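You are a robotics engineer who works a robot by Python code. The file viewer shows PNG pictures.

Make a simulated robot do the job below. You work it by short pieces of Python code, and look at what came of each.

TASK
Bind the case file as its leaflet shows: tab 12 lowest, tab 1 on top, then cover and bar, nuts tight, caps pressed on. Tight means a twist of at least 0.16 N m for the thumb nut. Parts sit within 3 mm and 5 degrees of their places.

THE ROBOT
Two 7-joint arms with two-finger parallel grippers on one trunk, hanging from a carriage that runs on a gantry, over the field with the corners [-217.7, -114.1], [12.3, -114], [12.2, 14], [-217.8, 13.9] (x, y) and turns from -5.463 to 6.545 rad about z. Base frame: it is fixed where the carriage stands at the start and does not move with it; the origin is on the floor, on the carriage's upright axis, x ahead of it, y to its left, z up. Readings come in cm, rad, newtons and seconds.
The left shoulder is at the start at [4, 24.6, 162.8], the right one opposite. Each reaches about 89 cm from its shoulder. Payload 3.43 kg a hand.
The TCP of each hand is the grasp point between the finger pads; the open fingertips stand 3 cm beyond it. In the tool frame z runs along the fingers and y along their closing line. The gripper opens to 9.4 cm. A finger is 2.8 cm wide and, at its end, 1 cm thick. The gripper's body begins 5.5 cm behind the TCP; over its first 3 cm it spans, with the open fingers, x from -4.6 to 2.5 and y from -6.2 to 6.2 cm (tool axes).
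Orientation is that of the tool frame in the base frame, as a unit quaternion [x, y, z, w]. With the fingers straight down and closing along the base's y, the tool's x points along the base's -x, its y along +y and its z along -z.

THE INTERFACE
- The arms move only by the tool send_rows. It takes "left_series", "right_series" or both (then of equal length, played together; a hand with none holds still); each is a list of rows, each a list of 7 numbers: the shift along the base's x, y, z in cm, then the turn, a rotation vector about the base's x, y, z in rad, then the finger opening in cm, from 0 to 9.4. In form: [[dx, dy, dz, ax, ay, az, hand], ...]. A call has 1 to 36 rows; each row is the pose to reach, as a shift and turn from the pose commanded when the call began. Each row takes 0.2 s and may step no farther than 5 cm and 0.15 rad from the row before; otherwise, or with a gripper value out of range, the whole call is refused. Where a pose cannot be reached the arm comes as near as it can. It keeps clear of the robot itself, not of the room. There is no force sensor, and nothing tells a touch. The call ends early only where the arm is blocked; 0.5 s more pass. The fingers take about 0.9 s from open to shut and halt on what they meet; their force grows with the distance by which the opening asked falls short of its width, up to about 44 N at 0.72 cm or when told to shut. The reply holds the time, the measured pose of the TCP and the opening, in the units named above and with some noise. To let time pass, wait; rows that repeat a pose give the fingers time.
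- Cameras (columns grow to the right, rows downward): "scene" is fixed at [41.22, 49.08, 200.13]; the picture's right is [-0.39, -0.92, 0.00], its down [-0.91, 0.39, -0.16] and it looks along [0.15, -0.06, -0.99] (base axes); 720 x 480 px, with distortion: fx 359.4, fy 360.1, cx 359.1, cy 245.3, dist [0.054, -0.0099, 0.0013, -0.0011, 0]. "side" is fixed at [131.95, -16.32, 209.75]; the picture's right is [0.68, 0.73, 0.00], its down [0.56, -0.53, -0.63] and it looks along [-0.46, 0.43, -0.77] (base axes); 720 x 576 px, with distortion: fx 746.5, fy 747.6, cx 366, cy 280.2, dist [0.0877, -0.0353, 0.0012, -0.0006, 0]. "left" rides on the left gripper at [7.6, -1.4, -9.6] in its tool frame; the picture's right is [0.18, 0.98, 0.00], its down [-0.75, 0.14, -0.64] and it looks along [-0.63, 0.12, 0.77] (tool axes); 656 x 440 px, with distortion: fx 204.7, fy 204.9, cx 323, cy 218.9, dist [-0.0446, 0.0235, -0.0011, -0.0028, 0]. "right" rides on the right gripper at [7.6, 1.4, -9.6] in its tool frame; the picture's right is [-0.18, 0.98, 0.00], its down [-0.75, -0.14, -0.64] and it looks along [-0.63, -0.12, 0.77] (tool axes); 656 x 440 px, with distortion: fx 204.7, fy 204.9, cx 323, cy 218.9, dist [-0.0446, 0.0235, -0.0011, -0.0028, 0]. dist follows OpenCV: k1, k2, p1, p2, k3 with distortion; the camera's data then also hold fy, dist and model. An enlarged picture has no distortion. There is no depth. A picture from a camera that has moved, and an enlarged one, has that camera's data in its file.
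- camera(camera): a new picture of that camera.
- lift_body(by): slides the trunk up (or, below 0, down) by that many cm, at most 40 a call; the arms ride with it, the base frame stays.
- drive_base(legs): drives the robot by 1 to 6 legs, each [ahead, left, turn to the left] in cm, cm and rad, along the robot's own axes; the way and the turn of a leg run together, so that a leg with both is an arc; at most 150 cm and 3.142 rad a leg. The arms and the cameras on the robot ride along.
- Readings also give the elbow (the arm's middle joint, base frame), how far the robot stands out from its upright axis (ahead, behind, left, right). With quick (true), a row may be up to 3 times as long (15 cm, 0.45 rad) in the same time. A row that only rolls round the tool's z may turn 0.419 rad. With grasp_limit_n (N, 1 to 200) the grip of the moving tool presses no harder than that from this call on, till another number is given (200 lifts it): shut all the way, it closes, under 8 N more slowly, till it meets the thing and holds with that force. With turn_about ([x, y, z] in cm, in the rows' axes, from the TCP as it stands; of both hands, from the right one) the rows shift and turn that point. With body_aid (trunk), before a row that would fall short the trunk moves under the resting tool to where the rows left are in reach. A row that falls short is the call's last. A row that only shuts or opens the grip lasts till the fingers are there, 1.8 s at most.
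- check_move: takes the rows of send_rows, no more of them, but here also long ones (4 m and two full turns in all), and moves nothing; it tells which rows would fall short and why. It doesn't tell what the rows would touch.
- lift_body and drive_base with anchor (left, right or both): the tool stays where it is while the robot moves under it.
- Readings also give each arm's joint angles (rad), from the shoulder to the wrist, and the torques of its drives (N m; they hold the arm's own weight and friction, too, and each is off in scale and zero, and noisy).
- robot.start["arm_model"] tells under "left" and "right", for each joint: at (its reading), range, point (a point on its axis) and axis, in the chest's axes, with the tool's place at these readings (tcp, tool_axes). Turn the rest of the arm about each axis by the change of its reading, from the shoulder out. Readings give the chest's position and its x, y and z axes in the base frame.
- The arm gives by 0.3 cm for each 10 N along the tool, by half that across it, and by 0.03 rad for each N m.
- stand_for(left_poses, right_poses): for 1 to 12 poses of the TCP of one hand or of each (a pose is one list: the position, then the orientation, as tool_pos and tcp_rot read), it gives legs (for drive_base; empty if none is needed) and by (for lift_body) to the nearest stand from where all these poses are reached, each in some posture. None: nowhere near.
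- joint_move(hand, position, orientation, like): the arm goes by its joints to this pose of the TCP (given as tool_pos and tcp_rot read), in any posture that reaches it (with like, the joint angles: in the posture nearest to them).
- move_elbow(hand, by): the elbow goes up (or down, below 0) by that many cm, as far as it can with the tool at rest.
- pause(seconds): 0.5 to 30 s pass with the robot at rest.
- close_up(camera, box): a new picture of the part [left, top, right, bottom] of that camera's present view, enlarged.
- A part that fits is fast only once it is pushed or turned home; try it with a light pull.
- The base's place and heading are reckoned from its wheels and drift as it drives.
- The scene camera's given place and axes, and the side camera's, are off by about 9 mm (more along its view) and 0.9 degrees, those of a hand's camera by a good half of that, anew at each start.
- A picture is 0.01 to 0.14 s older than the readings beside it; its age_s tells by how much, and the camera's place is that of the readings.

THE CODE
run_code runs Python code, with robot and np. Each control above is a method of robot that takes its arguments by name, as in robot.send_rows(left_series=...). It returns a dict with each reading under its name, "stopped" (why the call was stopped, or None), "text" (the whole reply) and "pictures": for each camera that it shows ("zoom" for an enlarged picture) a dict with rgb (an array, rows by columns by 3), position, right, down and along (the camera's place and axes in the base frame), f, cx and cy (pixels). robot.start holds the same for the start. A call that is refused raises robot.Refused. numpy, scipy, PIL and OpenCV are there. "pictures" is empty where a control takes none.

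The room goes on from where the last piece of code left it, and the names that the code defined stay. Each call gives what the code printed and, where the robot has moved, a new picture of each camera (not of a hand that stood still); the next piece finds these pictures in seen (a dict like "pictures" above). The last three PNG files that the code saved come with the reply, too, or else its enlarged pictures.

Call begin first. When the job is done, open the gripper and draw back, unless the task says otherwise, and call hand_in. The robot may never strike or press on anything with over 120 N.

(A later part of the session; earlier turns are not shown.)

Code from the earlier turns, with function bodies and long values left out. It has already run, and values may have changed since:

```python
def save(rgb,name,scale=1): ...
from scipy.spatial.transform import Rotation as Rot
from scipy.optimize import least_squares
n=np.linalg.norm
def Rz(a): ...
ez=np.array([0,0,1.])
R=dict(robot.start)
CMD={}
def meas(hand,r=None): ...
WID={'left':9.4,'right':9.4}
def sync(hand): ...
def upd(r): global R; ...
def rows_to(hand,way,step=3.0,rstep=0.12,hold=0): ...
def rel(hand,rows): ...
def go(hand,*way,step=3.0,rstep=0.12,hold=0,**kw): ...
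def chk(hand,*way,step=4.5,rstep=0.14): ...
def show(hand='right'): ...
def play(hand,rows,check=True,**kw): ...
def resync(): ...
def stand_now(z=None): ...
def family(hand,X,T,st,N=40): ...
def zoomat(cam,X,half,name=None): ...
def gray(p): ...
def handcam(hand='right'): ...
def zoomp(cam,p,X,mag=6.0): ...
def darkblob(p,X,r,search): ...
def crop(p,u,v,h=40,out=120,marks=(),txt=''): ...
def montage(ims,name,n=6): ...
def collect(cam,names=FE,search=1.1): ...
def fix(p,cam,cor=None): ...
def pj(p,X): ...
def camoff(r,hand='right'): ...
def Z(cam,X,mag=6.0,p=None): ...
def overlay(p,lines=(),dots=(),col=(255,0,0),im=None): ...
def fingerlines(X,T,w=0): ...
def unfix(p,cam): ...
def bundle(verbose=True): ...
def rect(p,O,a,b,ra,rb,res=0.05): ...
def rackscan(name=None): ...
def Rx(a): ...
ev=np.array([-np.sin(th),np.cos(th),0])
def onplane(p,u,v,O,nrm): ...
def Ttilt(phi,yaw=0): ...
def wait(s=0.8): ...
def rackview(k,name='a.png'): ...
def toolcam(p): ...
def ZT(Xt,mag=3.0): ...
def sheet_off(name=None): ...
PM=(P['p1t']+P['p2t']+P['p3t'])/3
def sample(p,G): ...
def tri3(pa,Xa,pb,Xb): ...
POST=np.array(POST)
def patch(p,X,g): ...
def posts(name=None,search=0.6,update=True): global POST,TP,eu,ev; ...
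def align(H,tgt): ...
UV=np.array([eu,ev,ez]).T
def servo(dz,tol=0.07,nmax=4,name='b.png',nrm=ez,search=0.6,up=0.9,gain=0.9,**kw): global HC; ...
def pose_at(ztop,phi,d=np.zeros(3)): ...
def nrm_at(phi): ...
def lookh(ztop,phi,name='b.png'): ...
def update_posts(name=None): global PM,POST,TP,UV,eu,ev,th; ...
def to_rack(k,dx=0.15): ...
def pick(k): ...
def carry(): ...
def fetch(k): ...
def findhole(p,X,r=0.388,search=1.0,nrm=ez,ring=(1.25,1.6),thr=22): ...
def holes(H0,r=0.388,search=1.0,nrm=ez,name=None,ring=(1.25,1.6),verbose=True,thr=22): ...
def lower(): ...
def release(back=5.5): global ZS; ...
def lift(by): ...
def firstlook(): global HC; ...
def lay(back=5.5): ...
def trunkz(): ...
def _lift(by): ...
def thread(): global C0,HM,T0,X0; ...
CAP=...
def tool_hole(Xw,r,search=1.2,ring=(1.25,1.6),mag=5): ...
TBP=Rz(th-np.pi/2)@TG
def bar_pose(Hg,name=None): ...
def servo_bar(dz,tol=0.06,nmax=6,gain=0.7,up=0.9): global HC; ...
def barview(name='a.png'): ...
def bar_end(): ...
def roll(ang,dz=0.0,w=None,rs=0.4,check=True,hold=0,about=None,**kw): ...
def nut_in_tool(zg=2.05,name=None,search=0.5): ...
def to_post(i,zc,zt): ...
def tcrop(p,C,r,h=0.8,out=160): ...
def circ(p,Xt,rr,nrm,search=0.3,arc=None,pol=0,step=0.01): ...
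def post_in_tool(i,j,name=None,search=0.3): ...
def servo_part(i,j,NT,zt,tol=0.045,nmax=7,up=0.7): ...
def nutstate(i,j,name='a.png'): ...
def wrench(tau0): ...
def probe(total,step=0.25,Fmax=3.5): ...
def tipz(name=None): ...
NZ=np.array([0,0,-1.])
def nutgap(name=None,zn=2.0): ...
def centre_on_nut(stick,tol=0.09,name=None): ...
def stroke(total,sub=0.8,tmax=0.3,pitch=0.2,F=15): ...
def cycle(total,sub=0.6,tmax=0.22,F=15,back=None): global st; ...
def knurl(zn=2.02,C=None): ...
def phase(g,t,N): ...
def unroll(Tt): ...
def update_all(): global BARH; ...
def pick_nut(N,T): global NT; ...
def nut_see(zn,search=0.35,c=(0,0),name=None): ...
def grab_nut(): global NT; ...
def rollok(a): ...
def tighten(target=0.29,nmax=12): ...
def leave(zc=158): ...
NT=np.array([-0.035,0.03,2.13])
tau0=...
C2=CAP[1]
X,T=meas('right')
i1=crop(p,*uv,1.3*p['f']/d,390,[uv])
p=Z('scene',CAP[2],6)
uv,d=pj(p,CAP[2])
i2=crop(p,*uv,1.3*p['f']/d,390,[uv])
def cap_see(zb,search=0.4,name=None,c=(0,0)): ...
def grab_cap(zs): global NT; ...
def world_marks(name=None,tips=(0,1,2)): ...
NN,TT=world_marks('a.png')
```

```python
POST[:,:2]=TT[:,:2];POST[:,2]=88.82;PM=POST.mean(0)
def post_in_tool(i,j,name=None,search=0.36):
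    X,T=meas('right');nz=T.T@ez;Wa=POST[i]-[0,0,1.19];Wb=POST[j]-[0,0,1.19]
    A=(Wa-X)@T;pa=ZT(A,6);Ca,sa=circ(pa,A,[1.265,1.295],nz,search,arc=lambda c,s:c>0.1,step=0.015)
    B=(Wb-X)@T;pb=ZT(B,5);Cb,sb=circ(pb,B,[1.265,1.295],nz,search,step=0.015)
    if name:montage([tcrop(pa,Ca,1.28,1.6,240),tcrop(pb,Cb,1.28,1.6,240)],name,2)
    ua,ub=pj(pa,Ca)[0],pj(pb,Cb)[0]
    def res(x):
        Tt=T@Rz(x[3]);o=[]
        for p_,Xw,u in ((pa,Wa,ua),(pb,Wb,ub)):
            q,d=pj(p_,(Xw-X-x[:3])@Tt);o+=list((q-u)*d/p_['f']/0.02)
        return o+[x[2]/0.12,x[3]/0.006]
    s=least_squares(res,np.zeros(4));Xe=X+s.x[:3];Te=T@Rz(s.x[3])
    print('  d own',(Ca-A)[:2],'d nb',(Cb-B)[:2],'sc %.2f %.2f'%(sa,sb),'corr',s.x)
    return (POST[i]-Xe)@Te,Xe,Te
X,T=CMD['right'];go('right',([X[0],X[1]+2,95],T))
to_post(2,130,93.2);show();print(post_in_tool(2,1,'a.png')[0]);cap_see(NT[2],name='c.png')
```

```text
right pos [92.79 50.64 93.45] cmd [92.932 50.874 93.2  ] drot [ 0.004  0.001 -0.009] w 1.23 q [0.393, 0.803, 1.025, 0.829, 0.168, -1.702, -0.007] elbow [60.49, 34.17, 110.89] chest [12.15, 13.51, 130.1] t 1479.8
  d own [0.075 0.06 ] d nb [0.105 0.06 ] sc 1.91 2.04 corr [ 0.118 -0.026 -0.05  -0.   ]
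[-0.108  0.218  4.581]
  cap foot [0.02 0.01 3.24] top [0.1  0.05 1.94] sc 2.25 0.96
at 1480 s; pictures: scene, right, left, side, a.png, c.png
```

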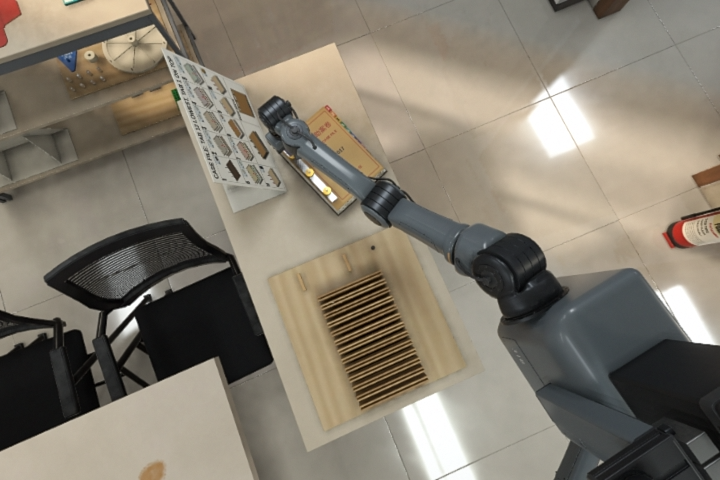

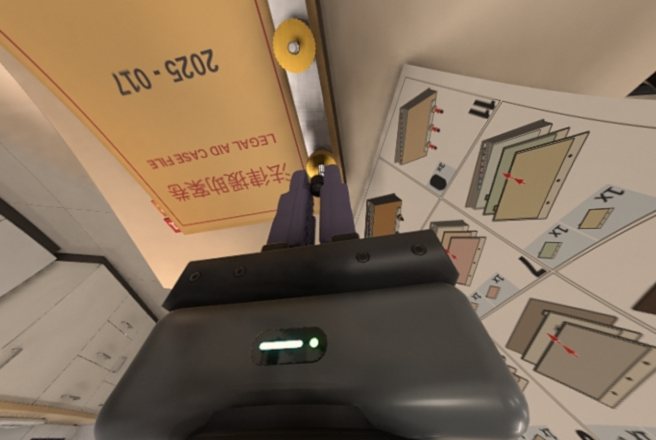

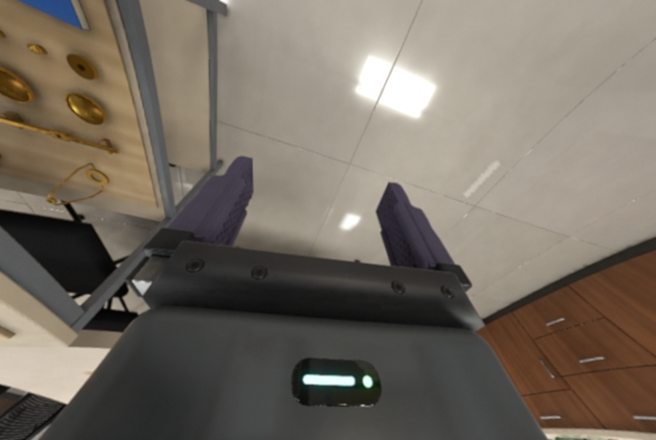

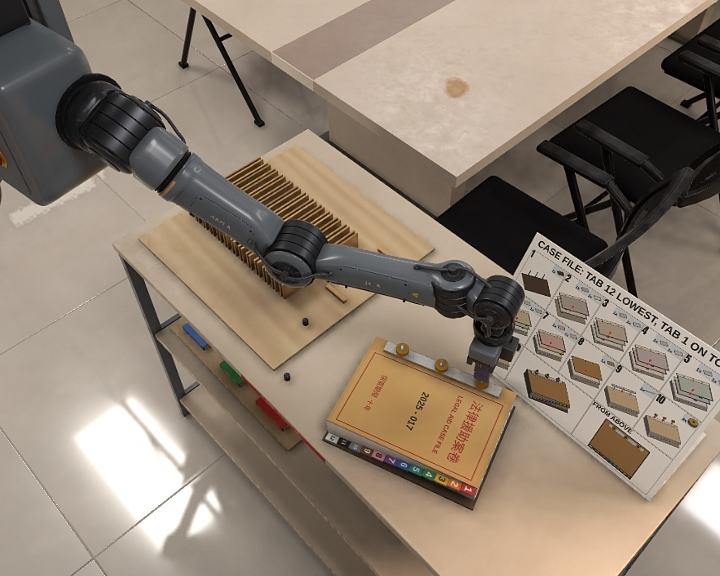

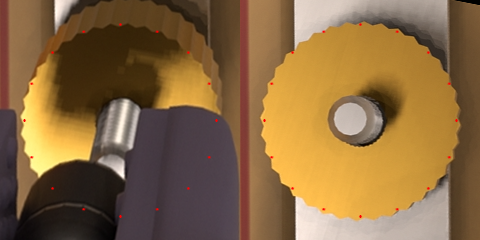

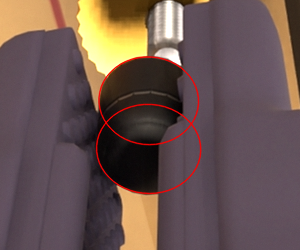

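```python
def press(i,j,total,step=0.2,Fmax=8,t0=None):
    global tau0
    if t0 is None:tau0=np.array(R['right_joint torques'])
    d=0
    while d<total-1e-6:
        s=min(step,total-d);X,T=CMD['right'];go('right',(X-[0,0,s],T),step=0.1,check=False);wait(0.5);d+=s
        F=wrench(tau0)
        import io,contextlib
        with contextlib.redirect_stdout(io.StringIO()):
            pt=post_in_tool(i,j)[0];C=cap_see(NT[2],0.3,'a.png')
        print('cmd %.2f meas %.2f'%(CMD['right'][0][2],R['right_tool_pos'][2]),'F',F.round(1),'post',pt,'cap',C[:2],'depth %.2f'%(NT[2]-pt[2]))
        if F[2]>Fmax:break
    return F
if servo_part(2,1,NT,NT[2]+0.3):
    press(2,1,1.6,0.2,8)
```

```text
d own [0.075 0.06 ] d nb [0.105 0.06 ] sc 1.91 2.02 corr [ 0.118 -0.026 -0.05  -0.   ]
 err [-0.138  0.208  1.041] tilt [-0.001  0.004]
  d own [ 0.315 -0.06 ] d nb [ 0.   -0.15] sc 2.26 1.87 corr [-0.012  0.132  0.518  0.009]
 err [0.061 0.07  0.718] tilt [-0.001  0.004]
  d own [0.36  0.195] d nb [0.03 0.09] sc 1.55 2.05 corr [ 0.1   -0.091  0.522  0.01 ]
 err [-0.001  0.012 -0.028] tilt [-0.001  0.004]
cmd 91.42 meas 91.56 F [-0.1  0.   0.5] post [-0.021  0.013  2.763] cap [-0.01  0.03] depth 0.48
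cmd 91.22 meas 91.54 F [ 0.4 -0.7 -0.5] post [-0.027  0.012  2.629] cap [-0.01  0.03] depth 0.61
cmd 91.02 meas 91.32 F [-0.2  0.7  0.3] post [ 0.036 -0.008  2.984] cap [-0.01  0.03] depth 0.26
cmd 90.82 meas 91.24 F [-1.3 -0.3  3. ] post [ 0.085 -0.044  2.353] cap [-0.01  0.03] depth 0.89
cmd 90.62 meas 91.22 F [-2.2  0.9  6.5] post [ 0.118 -0.018  2.333] cap [-0.01  0.03] depth 0.91
cmd 90.42 meas 91.22 F [-4.6 -0.3  9.6] post [ 0.127 -0.001  2.311] cap [-0.01  0.03] depth 0.93
at 1490 s; pictures: scene, right, side, b.png, a.png
```

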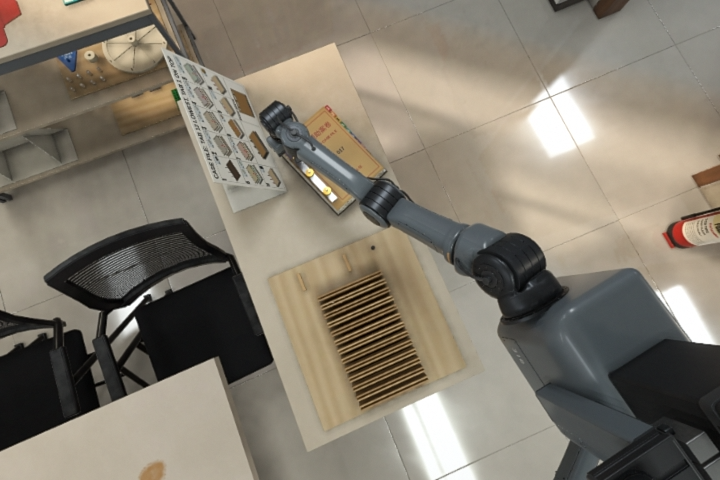

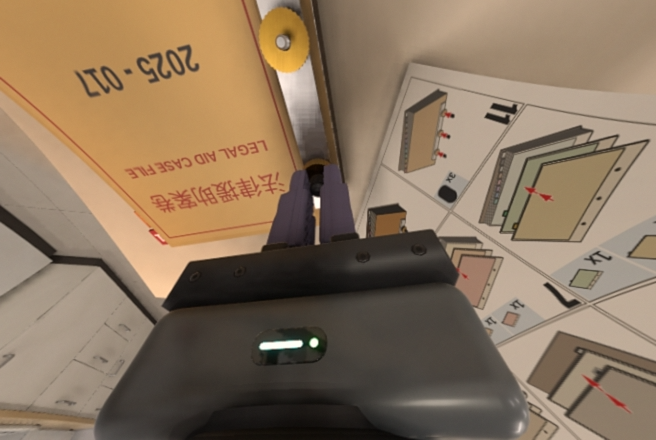

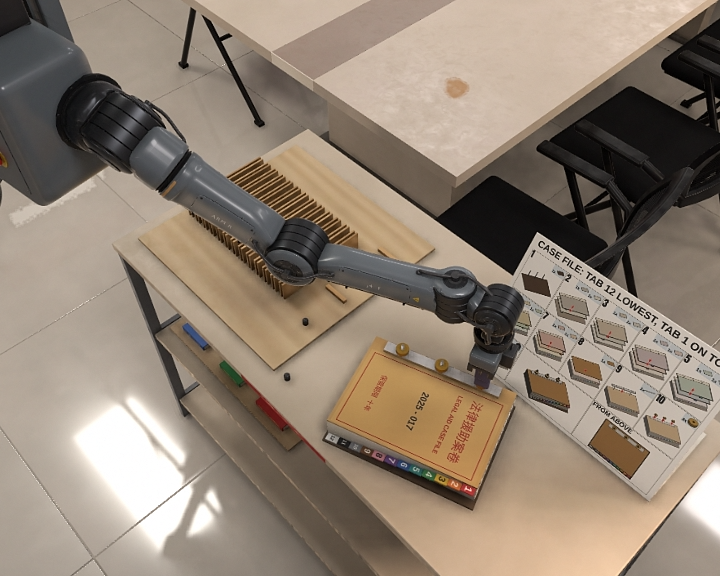

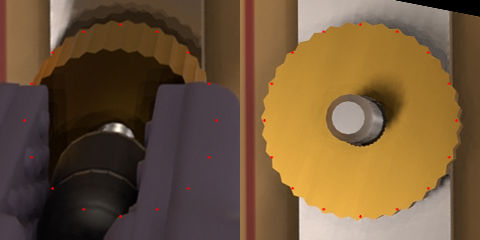

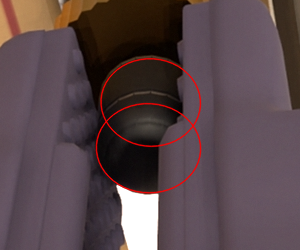

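```python
def depth_nb(j):
    # height from the neighbour nut's apparent size is weak; use the tool reading and the cap's slip
    return POST[0][2]-(R['right_tool_pos'][2]-NT[2])
def press2(total,step=0.2,Fmax=25):
    d=0
    while d<total-1e-6:
        s=min(step,total-d);X,T=CMD['right'];go('right',(X-[0,0,s],T),step=0.1,check=False);wait(0.5);d+=s
        F=wrench(tau0)
        import io,contextlib
        with contextlib.redirect_stdout(io.StringIO()):C=cap_see(NT[2],0.35,'a.png')
        print('cmd %.2f meas %.2f'%(CMD['right'][0][2],R['right_tool_pos'][2]),'F',F.round(1),'dt4 %.2f'%(R['right_joint torques'][3]-tau0[3]),'cap',C[:2],'depth %.2f'%depth_nb(0),R['right_width'])
        if F[2]>Fmax:break
def _play(hand,rows,**kw):
    for i in range(0,len(rows),36):
        ch=rows[i:i+36]
        r=upd(robot.send_rows(**{hand+'_series':rel(hand,ch)},**kw))
        CMD[hand]=(ch[-1][0],ch[-1][1]);WID[hand]=ch[-1][2]
        X,T=meas(hand);e=np.linalg.norm(X-CMD[hand][0]);ea=np.linalg.norm(Rot.from_matrix(T@CMD[hand][1].T).as_rotvec())
        if r.get('stopped') or e>ELIM or ea>0.08:
            print('OFF',e,ea,r['text']); raise RuntimeError('move fell short')
    return r
ELIM=2.3
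press2(1.0,0.2,24);save(np.clip(ZT([0,0,3.5],6)['rgb']*1.6,0,255),'b.png')
```

```text
cmd 90.22 meas 91.15 F [-7.9 -1.3 13.6] dt4 -3.74 cap [-0.01  0.03] depth 0.91 1.23
cmd 90.02 meas 91.04 F [-8.4 -1.3 14.1] dt4 -3.70 cap [-0.03  0.01] depth 1.02 1.24
cmd 89.82 meas 90.83 F [-5.5  0.3 13.5] dt4 -4.39 cap [-0.06 -0.01] depth 1.23 1.24
cmd 89.62 meas 90.82 F [-9.   0.2 18.3] dt4 -4.89 cap [-0.08 -0.03] depth 1.24 1.24
cmd 89.42 meas 90.82 F [-12.8   0.3  22.6] dt4 -6.39 cap [-0.08 -0.03] depth 1.24 1.25
at 1495 s; pictures: scene, right, side, a.png, b.png
```

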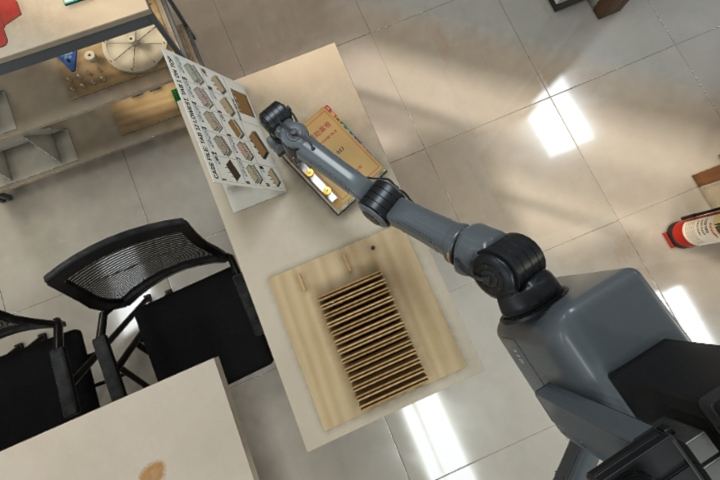

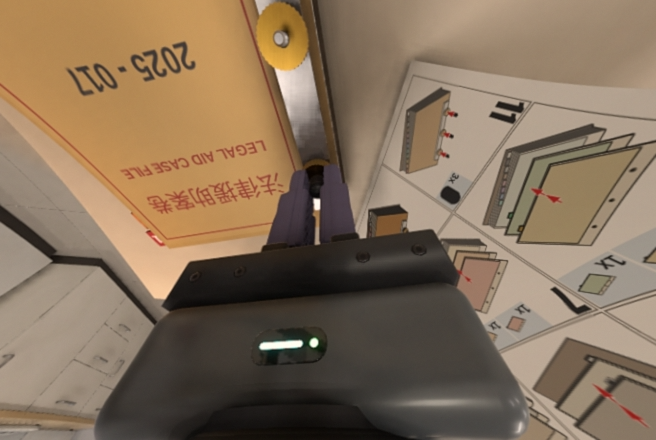

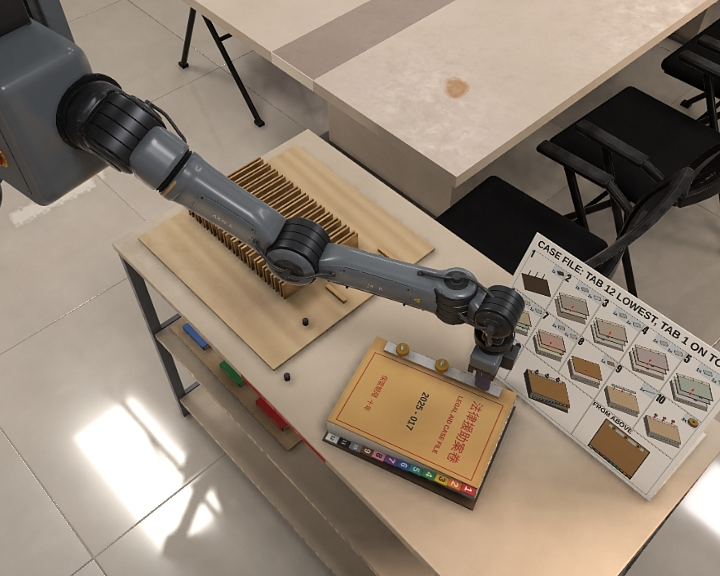

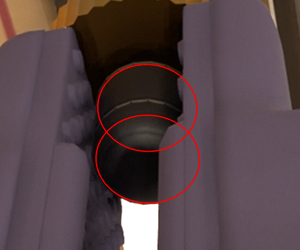

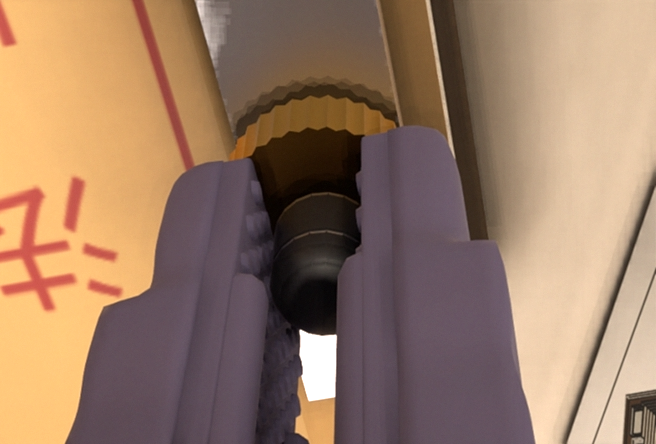

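```python
def pull_test(zc):
    X,T=CMD['right'];z0=R['right_tool_pos'][2]
    go('right',([X[0],X[1],zc],T),step=0.3,check=False);wait(0.5)
    for k in range(6):
        F=wrench(tau0);print('cmd %.2f meas %.2f'%(CMD['right'][0][2],R['right_tool_pos'][2]),'F',F.round(1))
        if F[2]<-2.2 or R['right_tool_pos'][2]>z0+0.35:break
        X,T=CMD['right'];go('right',(X+[0,0,0.12],T),check=False);wait(0.5)
    ok=F[2]<-2.2;save(np.clip(ZT([0,0,3.5],6)['rgb']*1.6,0,255),'b.png',0.7);print('holds' if ok else 'NOT SURE');return ok
pull_test(90.45)
X,T=CMD['right'];go('right',([X[0],X[1],89.6],T),step=0.2,check=False);wait(0.5);print(wrench(tau0),R['right_tool_pos'])
go('right',([X[0],X[1],90.55],T),step=0.3,check=False);go('right',(None,None,2.6),hold=1)
go('right',([X[0],X[1],93.6],T),step=1);wait(0.5)
save(np.clip(ZT([0,0,5.5],6)['rgb']*1.4,0,255),'a.png')
```

```text
cmd 90.45 meas 90.82 F [2.  0.1 1.2]
cmd 90.57 meas 90.82 F [ 5.4  0.2 -1.9]
cmd 90.69 meas 90.82 F [ 7.3  1.6 -4.3]
holds
[-11.509  -2.022  20.382] [93.18, 50.85, 90.92]
at 1504 s; pictures: scene, right, side, b.png, a.png
```

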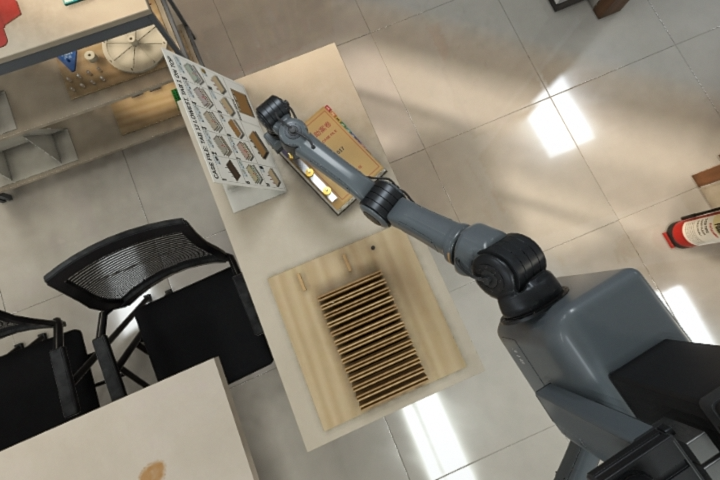

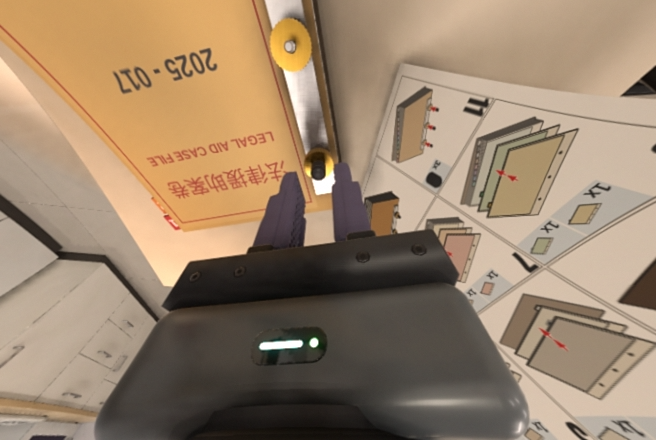

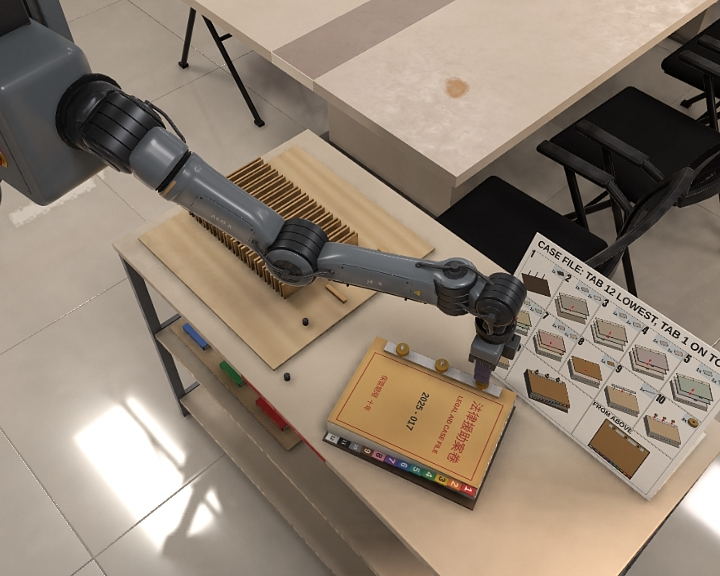

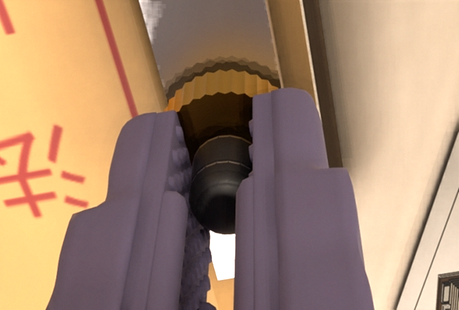

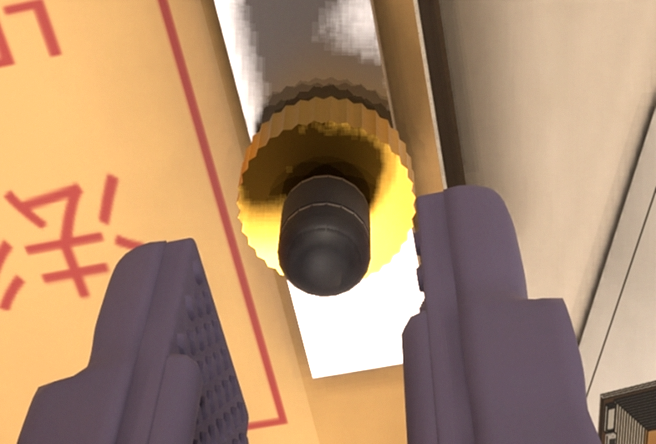

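```python
def post_in_tool(i,j,name=None,search=0.36):
    X,T=meas('right');nz=T.T@ez;Wa=POST[i]-[0,0,1.19];Wb=POST[j]-[0,0,1.19]
    B=(Wb-X)@T;pb=ZT(B,5);Cb,sb=circ(pb,B,[1.265,1.295],nz,search,step=0.015)
    A=(Wa-X)@T;pa=ZT(A,6);Ca,sa=circ(pa,A+Cb-B,[1.265,1.295],nz,0.135,arc=lambda c,s:c>0.1,step=0.015)
    if name:montage([tcrop(pa,Ca,1.28,1.6,240),tcrop(pb,Cb,1.28,1.6,240)],name,2)
    ua,ub=pj(pa,Ca)[0],pj(pb,Cb)[0]
    def res(x):
        Tt=T@Rz(x[3]);o=[]
        for p_,Xw,u,sg in ((pa,Wa,ua,0.035),(pb,Wb,ub,0.015)):
            q,d=pj(p_,(Xw-X-x[:3])@Tt);o+=list((q-u)*d/p_['f']/sg)
        return o+[x[2]/0.1,x[3]/0.004]
    s=least_squares(res,np.zeros(4));Xe=X+s.x[:3];Te=T@Rz(s.x[3])
    print('  d own',(Ca-A)[:2],'d nb',(Cb-B)[:2],'sc %.2f %.2f'%(sa,sb),'corr',s.x)
    return (POST[i]-Xe)@Te,Xe,Te
def leave2(C,zs,zc=153):
    X,T=CMD['right'];unroll(TBP);dz=zc-trunkz();lift(dz);k=zc-145
    way=[]
    if X[0]>84:way.append(([80,46,min(96+k,X[2]+dz)],TBP))
    go('right',*way,([68,40,99],TBP,2.6),([C[0],C[1],90],TBP),([C[0],C[1],zs+5.4],TBP),step=2.5);wait(0.6)
def refresh(tips):
    global POST,PM
    NN,TT=world_marks(None,tips);d=NN[:,:2]-[0.018,-0.003]-POST[:,:2]
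    if np.abs(d-d.mean(0)).max()>0.15:raise RuntimeError('marks')
    POST[:,:2]+=d;PM=POST.mean(0)
ELIM=1.0
leave2(CAP[2],79.82);grab_cap(79.82);refresh((0,1))
X,T=CMD['right'];go('right',([X[0]+1,X[1]+6,95],T))
to_post(1,138,93.2)
print(servo_part(1,0,NT,NT[2]+0.3));show()
```

```text
cap foot [-0.21  0.22  5.6 ] top [-0.15  0.27  4.3 ] sc 2.45 2.45
  cap foot [-0.04  0.01  4.24] top [0.03 0.05 2.94] sc 2.15 2.45
  cap foot [0.03 0.06 3.35] top [0.11 0.08 2.05] sc 2.10 2.45
zb 3.35000000000001
w 1.21
  cap foot [0.   0.02 3.35] top [0.11 0.01 2.05] sc 1.87 0.87
  cap foot [0.   0.02 3.35] top [0.1  0.04 2.05] sc 2.23 0.93
right pos [62.73 26.98 89.22] cmd [62.914 27.227 88.97 ] drot [-0.002 -0.    -0.009] w 1.21 q [-0.211, -0.222, 1.375, 1.595, -0.618, -1.286, 0.579] elbow [32.45, 13.87, 119.79] chest [12.27, 13.57, 152.95] t 1521.1
nut 0 [ 0.041  0.005 -1.204] [0.02, 0.02] sc 2.11 2.23 tip [ 0.03   0.011 -0.003] [0.01, 0.01]
nut 1 [ 0.057 -0.014 -1.192] [0.02, 0.02] sc 2.14 2.25 tip [ 0.032  0.002 -0.011] [0.01, 0.01]
nut 2 [ 0.039 -0.033 -1.175] [0.02, 0.02] sc 1.76 2.31
  d own [-0.09   0.075] d nb [-0.09   0.075] sc 1.99 1.82 corr [-0.059 -0.101 -0.    -0.   ]
 err [-0.084  0.23   0.939] tilt [ 0.    -0.002]
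  d own [0.    0.105] d nb [-0.075  0.09 ] sc 1.60 2.07 corr [-0.036 -0.105  0.09   0.001]
 err [-0.013  0.013  0.04 ] tilt [ 0.    -0.002]
True
right pos [85.2  48.08 92.42] cmd [85.165 48.223 92.354] drot [-0.002 -0.    -0.009] w 1.21 q [0.22, 0.524, 1.257, 1.108, -0.525, -1.686, 0.581] elbow [54.79, 30.13, 111.12] chest [12.29, 13.49, 137.98] t 1529.8
at 1530 s; pictures: scene, right, left, side, a.png, b.png
```

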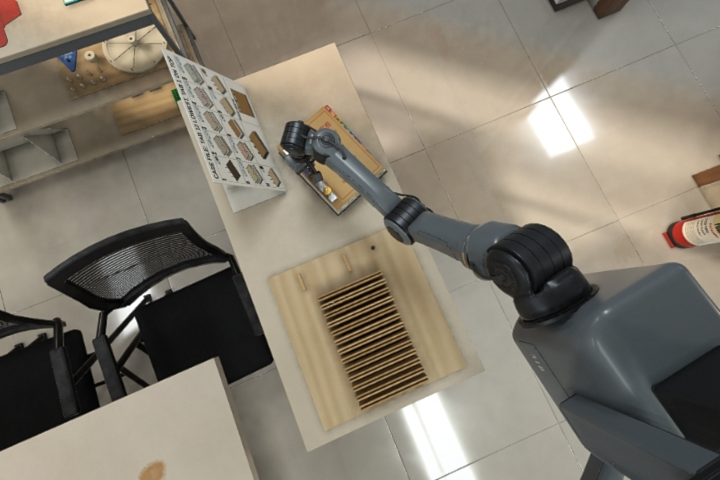

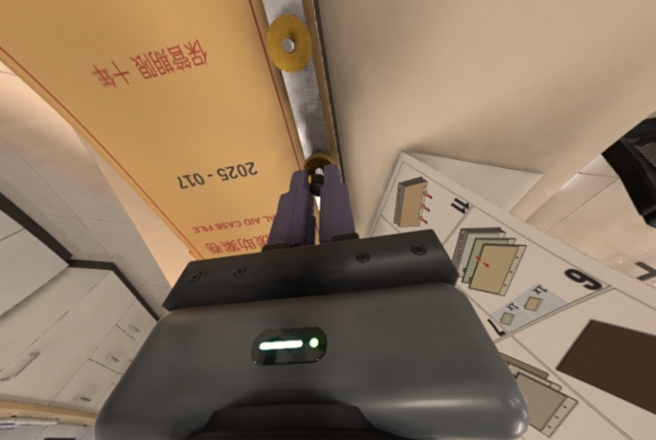

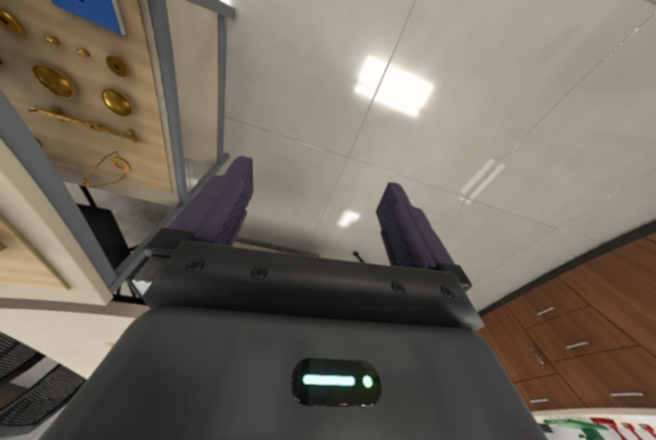

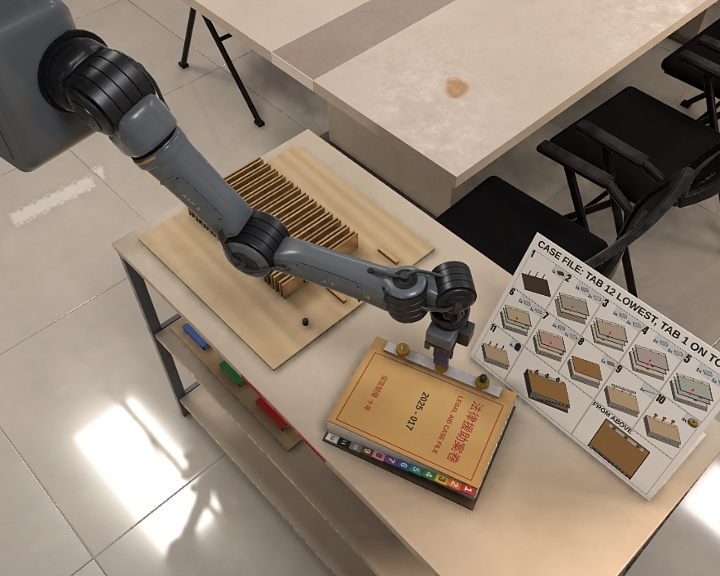

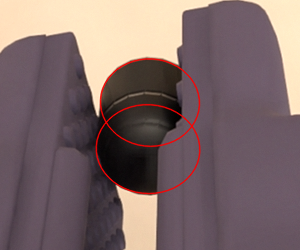

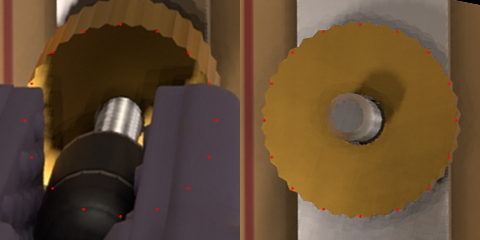

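```python
def set_cap():
    global tau0,ELIM
    tau0=np.array(R['right_joint torques']);ELIM=2.3
    press2(1.6,0.2,4)
    if depth_nb(0)<0.6:raise RuntimeError('cap not entered')
    press2(1.6,0.2,22)
    zlow=CMD['right'][0][2];F=wrench(tau0)
    if depth_nb(0)<1.05:raise RuntimeError('not home')
    zfree=R['right_tool_pos'][2]-off0
    ok=pull_test(zfree-0.15)
    X,T=CMD['right'];go('right',([X[0],X[1],zlow+0.15],T),step=0.2,check=False);wait(0.5);print(wrench(tau0),R['right_tool_pos'])
    go('right',([X[0],X[1],zfree-0.03],T),step=0.3,check=False);go('right',(None,None,2.6),hold=1)
    go('right',([X[0],X[1],93.6],T),step=1);wait(0.5);ELIM=1.0
    save(np.clip(ZT([0,0,5.5],6)['rgb']*1.4,0,255),'c.png',0.7)
off0=R['right_tool_pos'][2]-CMD['right'][0][2]
set_cap()
```

```text
cmd 92.15 meas 92.38 F [-0.5 -0.5  0.9] dt4 -0.40 cap [-0.02  0.04] depth -0.21 1.21
cmd 91.95 meas 92.09 F [-0.3 -0.3  0.3] dt4 -0.13 cap [-0.02  0.04] depth 0.08 1.21
cmd 91.75 meas 92.01 F [-0.1 -0.2  0.9] dt4 -0.27 cap [-0.02  0.04] depth 0.16 1.21
cmd 91.55 meas 91.77 F [-0.5 -0.1  0.7] dt4 -0.25 cap [-0.02  0.04] depth 0.40 1.21
cmd 91.35 meas 91.54 F [-1.1  0.2  1.5] dt4 -0.40 cap [-0.02  0.04] depth 0.63 1.21
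cmd 91.15 meas 91.40 F [-0.9  0.2  1.1] dt4 -0.25 cap [-0.02  0.04] depth 0.77 1.21
cmd 90.95 meas 91.29 F [-3.3  0.8  5.3] dt4 -1.42 cap [-0.02  0.04] depth 0.88 1.21
cmd 90.75 meas 91.21 F [-2.3  0.9  6.2] dt4 -1.99 cap [-0.02  0.04] depth 0.96 1.21
cmd 90.55 meas 91.20 F [-8.8 -0.9 14.7] dt4 -3.78 cap [-0.02  0.04] depth 0.97 1.21
cmd 90.35 meas 91.19 F [-10.   -1.1  16.9] dt4 -4.01 cap [-0.01  0.04] depth 0.98 1.21
cmd 90.15 meas 91.00 F [-10.4  -1.3  17.7] dt4 -4.26 cap [-0.04  0.01] depth 1.17 1.21
cmd 89.95 meas 90.98 F [-10.1   0.5  18.3] dt4 -4.55 cap [-0.05 -0.  ] depth 1.19 1.17
cmd 89.75 meas 90.91 F [-9.4 -0.6 18.5] dt4 -4.98 cap [-0.09 -0.03] depth 1.26 1.17
cmd 89.55 meas 90.92 F [-11.6  -1.7  21.8] dt4 -5.27 cap [-0.11 -0.04] depth 1.25 1.17
cmd 89.35 meas 90.92 F [-16.3  -3.1  28.2] dt4 -6.63 cap [-0.1  -0.04] depth 1.25 1.17
cmd 90.70 meas 90.89 F [ 5.5  3.8 -4.5]
holds
[-14.079  -1.863  25.139] [85.48, 48.09, 90.82]
at 1554 s; pictures: scene, right, side, a.png, b.png, c.png
```

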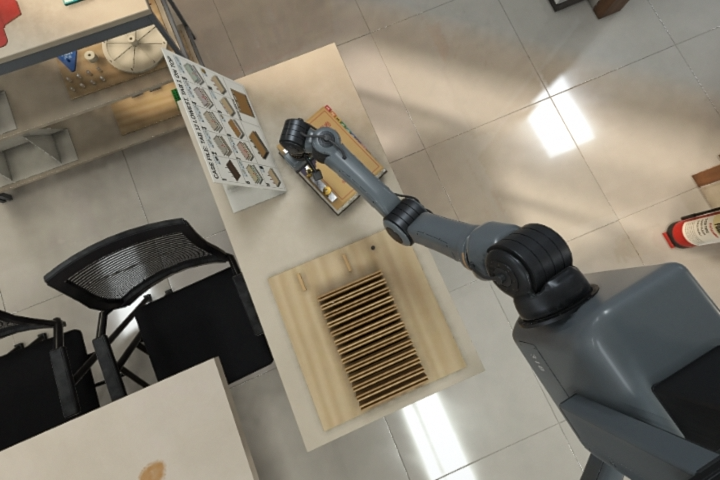

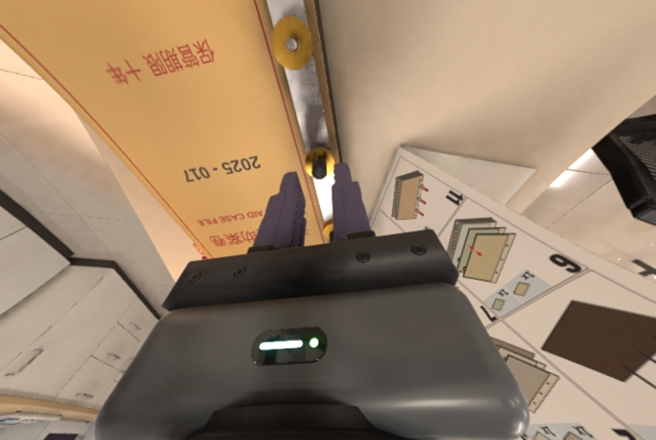

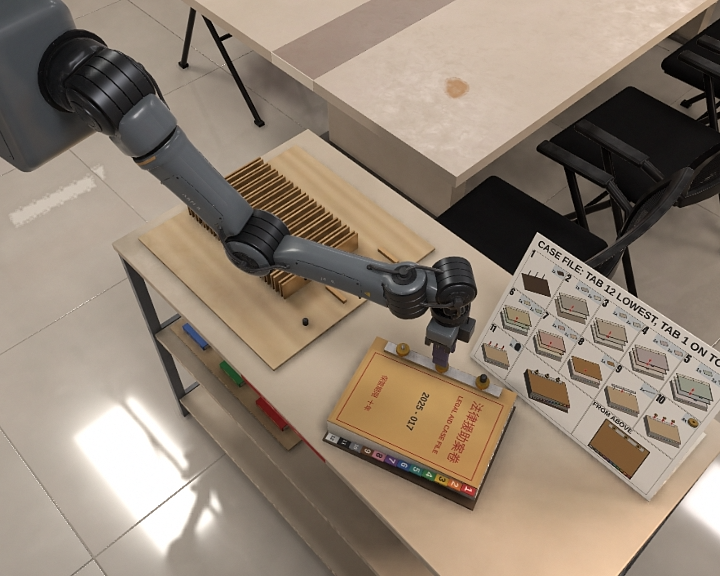

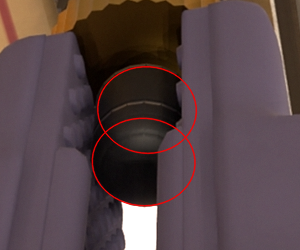

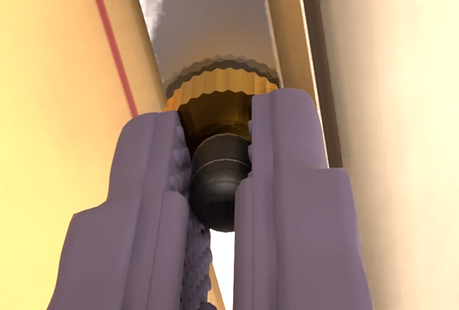

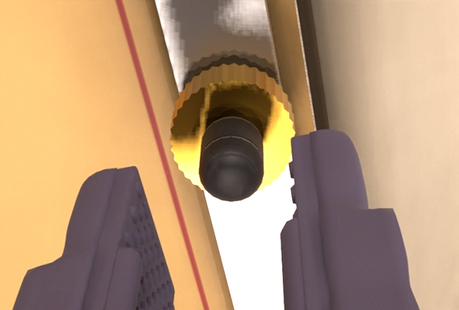

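```python
leave2(CAP[0],80.62,155);grab_cap(80.62);refresh((0,))
X,T=CMD['right'];go('right',([X[0]+4,X[1]+2,96],T))
to_post(0,143,93.3);roll(-np.pi);wait(0.6)
print(servo_part(0,1,NT,NT[2]+0.3));show()
```

```text
cap foot [-0.18  0.29  5.65] top [-0.14  0.32  4.35] sc 2.45 2.45
  cap foot [0.03 0.04 4.16] top [0.09 0.08 2.86] sc 2.33 2.45
  cap foot [-0.01  0.01  3.34] top [0.06 0.05 2.04] sc 2.21 2.45
zb 3.3399999999999905
w 1.2
  cap foot [-0.04  0.01  3.34] top [0.03 0.03 2.04] sc 1.69 0.83
  cap foot [-0.01 -0.    3.34] top [0.04 0.03 2.04] sc 2.35 0.97
right pos [55.38 38.19 89.88] cmd [55.411 38.503 89.77 ] drot [-0.001 -0.004 -0.007] w 1.2 q [-0.29, -0.168, 0.874, 1.6, -0.387, -1.265, 0.85] elbow [33.88, 12.6, 121.82] chest [12.33, 13.52, 154.96] t 1567.8
nut 0 [ 0.056 -0.014 -1.193] [0.02, 0.02] sc 2.10 2.22 tip [0.051 0.007 0.003] [0.01, 0.01]
nut 1 [ 0.031  0.    -1.21 ] [0.01, 0.01] sc 1.68 2.26
nut 2 [ 0.063 -0.001 -1.203] [0.02, 0.02] sc 1.74 2.31
  d own [-0.12 -0.12] d nb [-0.06 -0.15] sc 1.83 1.77 corr [ 0.103 -0.094 -0.075  0.002]
 err [ 0.063 -0.215  0.975] tilt [ 0.    -0.002]
  d own [-0.165 -0.03 ] d nb [-0.12 -0.03] sc 1.30 1.85 corr [ 0.123  0.021 -0.054  0.   ]
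 err [ 0.042 -0.069  0.096] tilt [ 0.    -0.002]
  d own [-0.09  0.03] d nb [-0.045 -0.   ] sc 1.26 1.89 corr [ 0.037  0.038 -0.055  0.002]
 err [-0.005  0.016 -0.035] tilt [ 0.    -0.002]
True
right pos [77.35 45.12 92.48] cmd [77.373 45.393 92.336] drot [ 0.002  0.    -0.005] w 1.19 q [0.159, 0.36, 1.379, 1.222, -1.192, -1.663, -1.983] elbow [50.19, 28.19, 112.87] chest [12.28, 13.42, 143.13] t 1579.5
at 1580 s; pictures: scene, right, left, side, a.png, b.png
```

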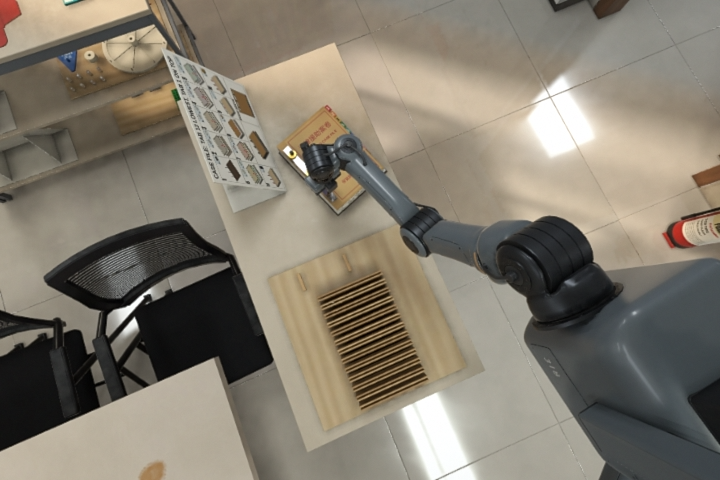

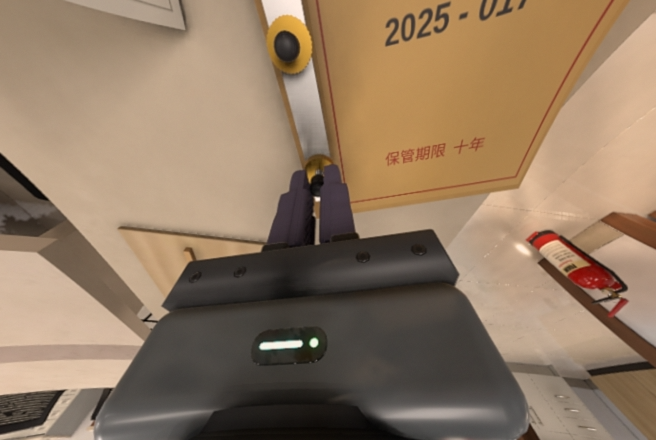

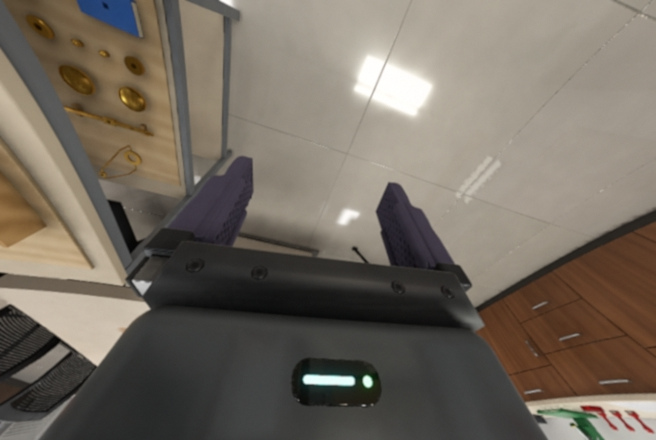

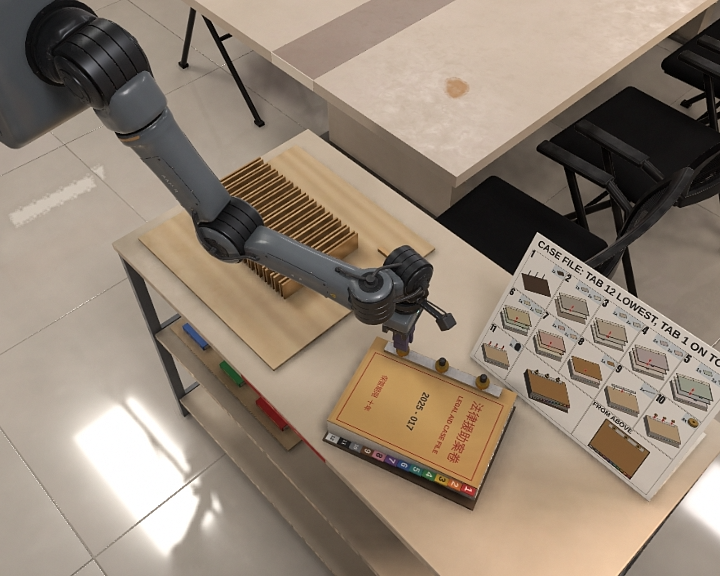

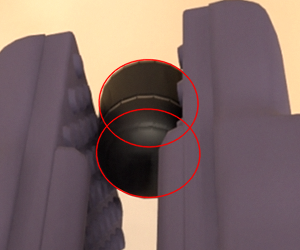

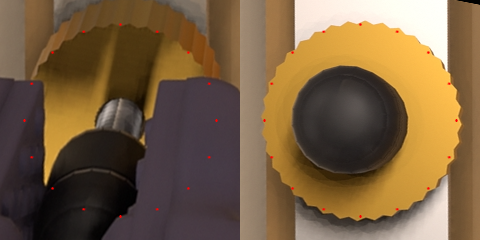

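```python
print(R['right_tool_pos'], CMD['right'][0], trunkz())
print({k:v for k,v in R.items() if k not in ('pictures','text')})
```

```text
[77.35, 45.12, 92.48] [77.373 45.393 92.336] 143.0
{'stopped': None, 'clock': 1579.5, 'left_tool_pos': [-28.42, 30.03, 97.96], 'left_tcp_rot': [0.754, -0.657, 0.0, 0.0], 'left_width': 9.41, 'left_joint angles': [-0.48, -0.168, 0.443, 2.299, 0.283, -1.805, -0.742], 'left_joint torques': [0.1, 2.54, 0.65, 6.37, -0.09, 0.0, -0.03], 'left_elbow': [-6.72, 1.58, 111.93], 'right_tool_pos': [77.35, 45.12, 92.48], 'right_tcp_rot': [0.985, 0.175, 0.0, -0.001], 'right_width': 1.19, 'right_joint angles': [0.159, 0.36, 1.379, 1.222, -1.192, -1.663, -1.983], 'right_joint torques': [7.65, 10.03, -0.17, 7.31, 0.05, -0.17, -0.01], 'right_elbow': [50.19, 28.19, 112.87], 'trunk travel left (down, up)': [-58.3, 19.8], 'robot x, y, heading': [11.99, 13.38, 1.708], 'stands out': [27.6, 16.6, 44.2, 79.3], 'chest position': [12.28, 13.42, 143.13], 'chest axes': [[-0.1365, 0.9906, 0.0], [-0.9906, -0.1365, 0.0], [0.0, 0.0, 1.0]]}
at 1580 s; pictures: none, as the robot has not moved
```

```python
off0=R['right_tool_pos'][2]-CMD['right'][0][2]
set_cap()
```

```text
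cmd 92.14 meas 92.15 F [-1.9  0.3  0.9] dt4 0.31 cap [-0.04 -0.  ] depth 0.01 1.19
cmd 91.94 meas 92.15 F [-1.5 -0.3  1.3] dt4 -0.11 cap [-0.04  0.01] depth 0.01 1.19
cmd 91.74 meas 91.81 F [-0.9  0.7  0.3] dt4 0.20 cap [-0.05  0.03] depth 0.35 1.19
cmd 91.54 meas 91.69 F [-1.2  0.7  1.1] dt4 -0.01 cap [-0.06  0.03] depth 0.47 1.19
cmd 91.34 meas 91.42 F [-2.6  0.7  1.2] dt4 0.28 cap [-0.06  0.02] depth 0.74 1.19
cmd 91.14 meas 91.21 F [-0.   1.2 -0.8] dt4 0.41 cap [-0.06  0.03] depth 0.95 1.19
cmd 90.94 meas 91.24 F [-4.2 -0.4  5.5] dt4 -0.81 cap [-0.06  0.03] depth 0.92 1.19
cmd 90.74 meas 91.22 F [-5.8  0.3  8.9] dt4 -1.45 cap [-0.06  0.03] depth 0.94 1.19
cmd 90.54 meas 91.18 F [-10.8  -1.   16.9] dt4 -2.55 cap [-0.13  0.02] depth 0.98 1.19
cmd 90.34 meas 91.04 F [-10.4  -1.5  17. ] dt4 -2.85 cap [-0.24 -0.  ] depth 1.12 1.19
cmd 90.14 meas 90.97 F [-9.6 -0.9 16.8] dt4 -2.84 cap [ 0.34 -0.2 ] depth 1.19 1.19
cmd 89.94 meas 90.85 F [-11.7  -1.   20.4] dt4 -3.72 cap [ 0.31 -0.09] depth 1.31 1.19
cmd 89.74 meas 90.85 F [-15.5  -2.1  27.1] dt4 -4.61 cap [ 0.31 -0.1 ] depth 1.31 1.19
cmd 90.56 meas 90.81 F [-4.4  0.9  5.8]
cmd 90.68 meas 90.81 F [-1.6  2.1  3. ]
cmd 90.80 meas 90.81 F [ 2.7  2.9 -4.1]
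holds
[-15.483  -4.355  28.139] [77.48, 45.08, 90.67]
at 1602 s; pictures: scene, right, side, a.png, b.png, c.png
```

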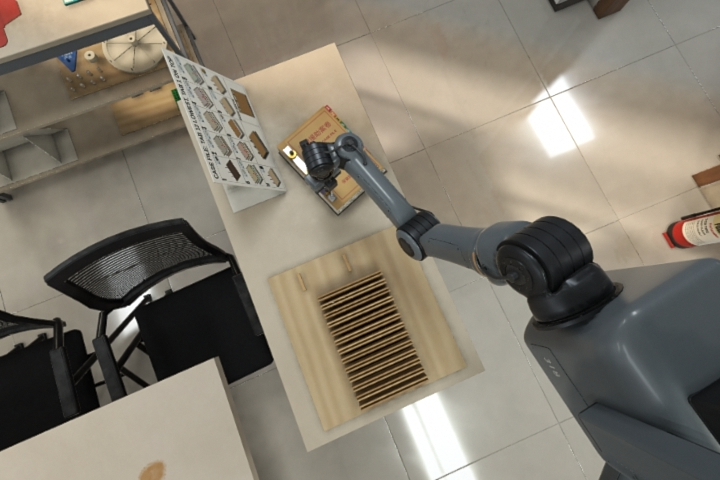

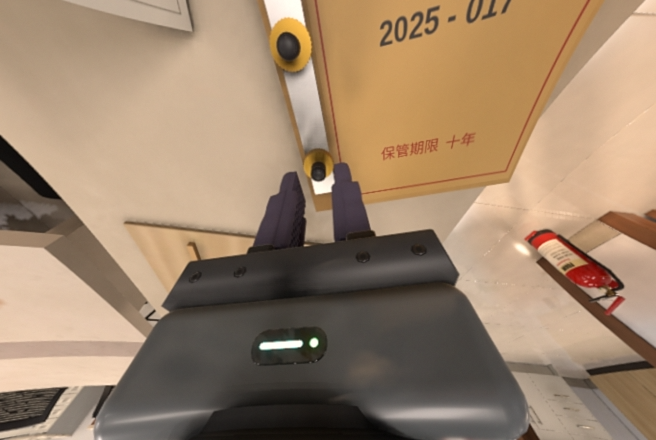

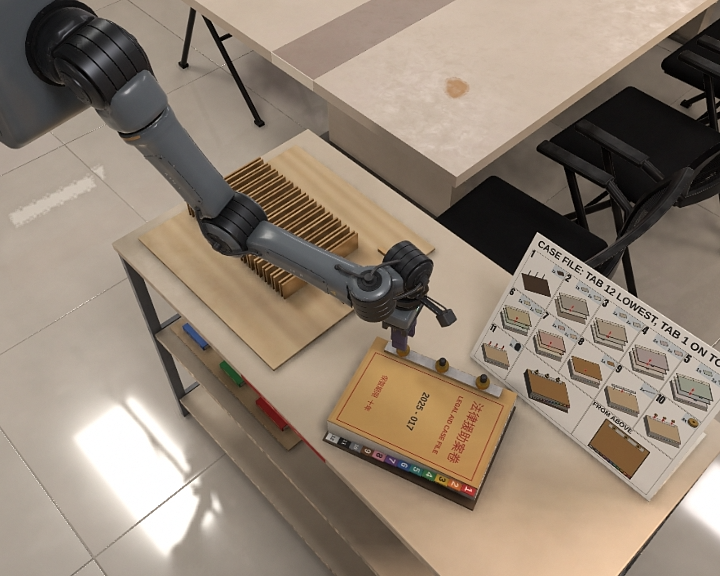

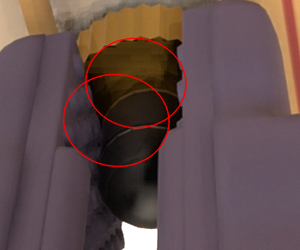

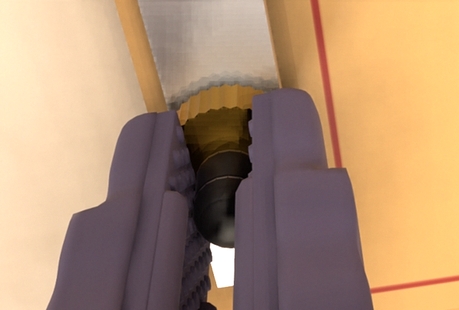

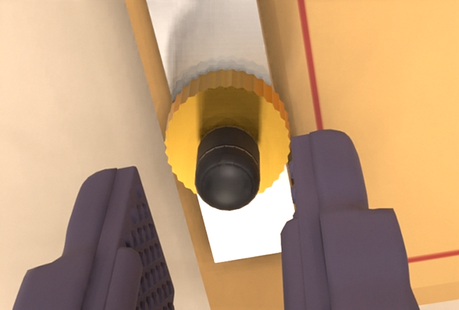

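```python
lift(149-trunkz())
unroll(TBP)
lift(155-trunkz())
print(R['right_tool_pos'])
go('right',([68,40,R['right_tool_pos'][2]],TBP))
print(R['right_tool_pos'])
save(Z('side',PM,6)['rgb'],'a.png')
save(Z('side',PM-ev*9-[0,0,6],3.2)['rgb'],'b.png')
```

```text
[77.39, 45.06, 105.65]
[68.06, 39.65, 105.66]
at 1608 s; pictures: scene, right, left, side, a.png, b.png
```

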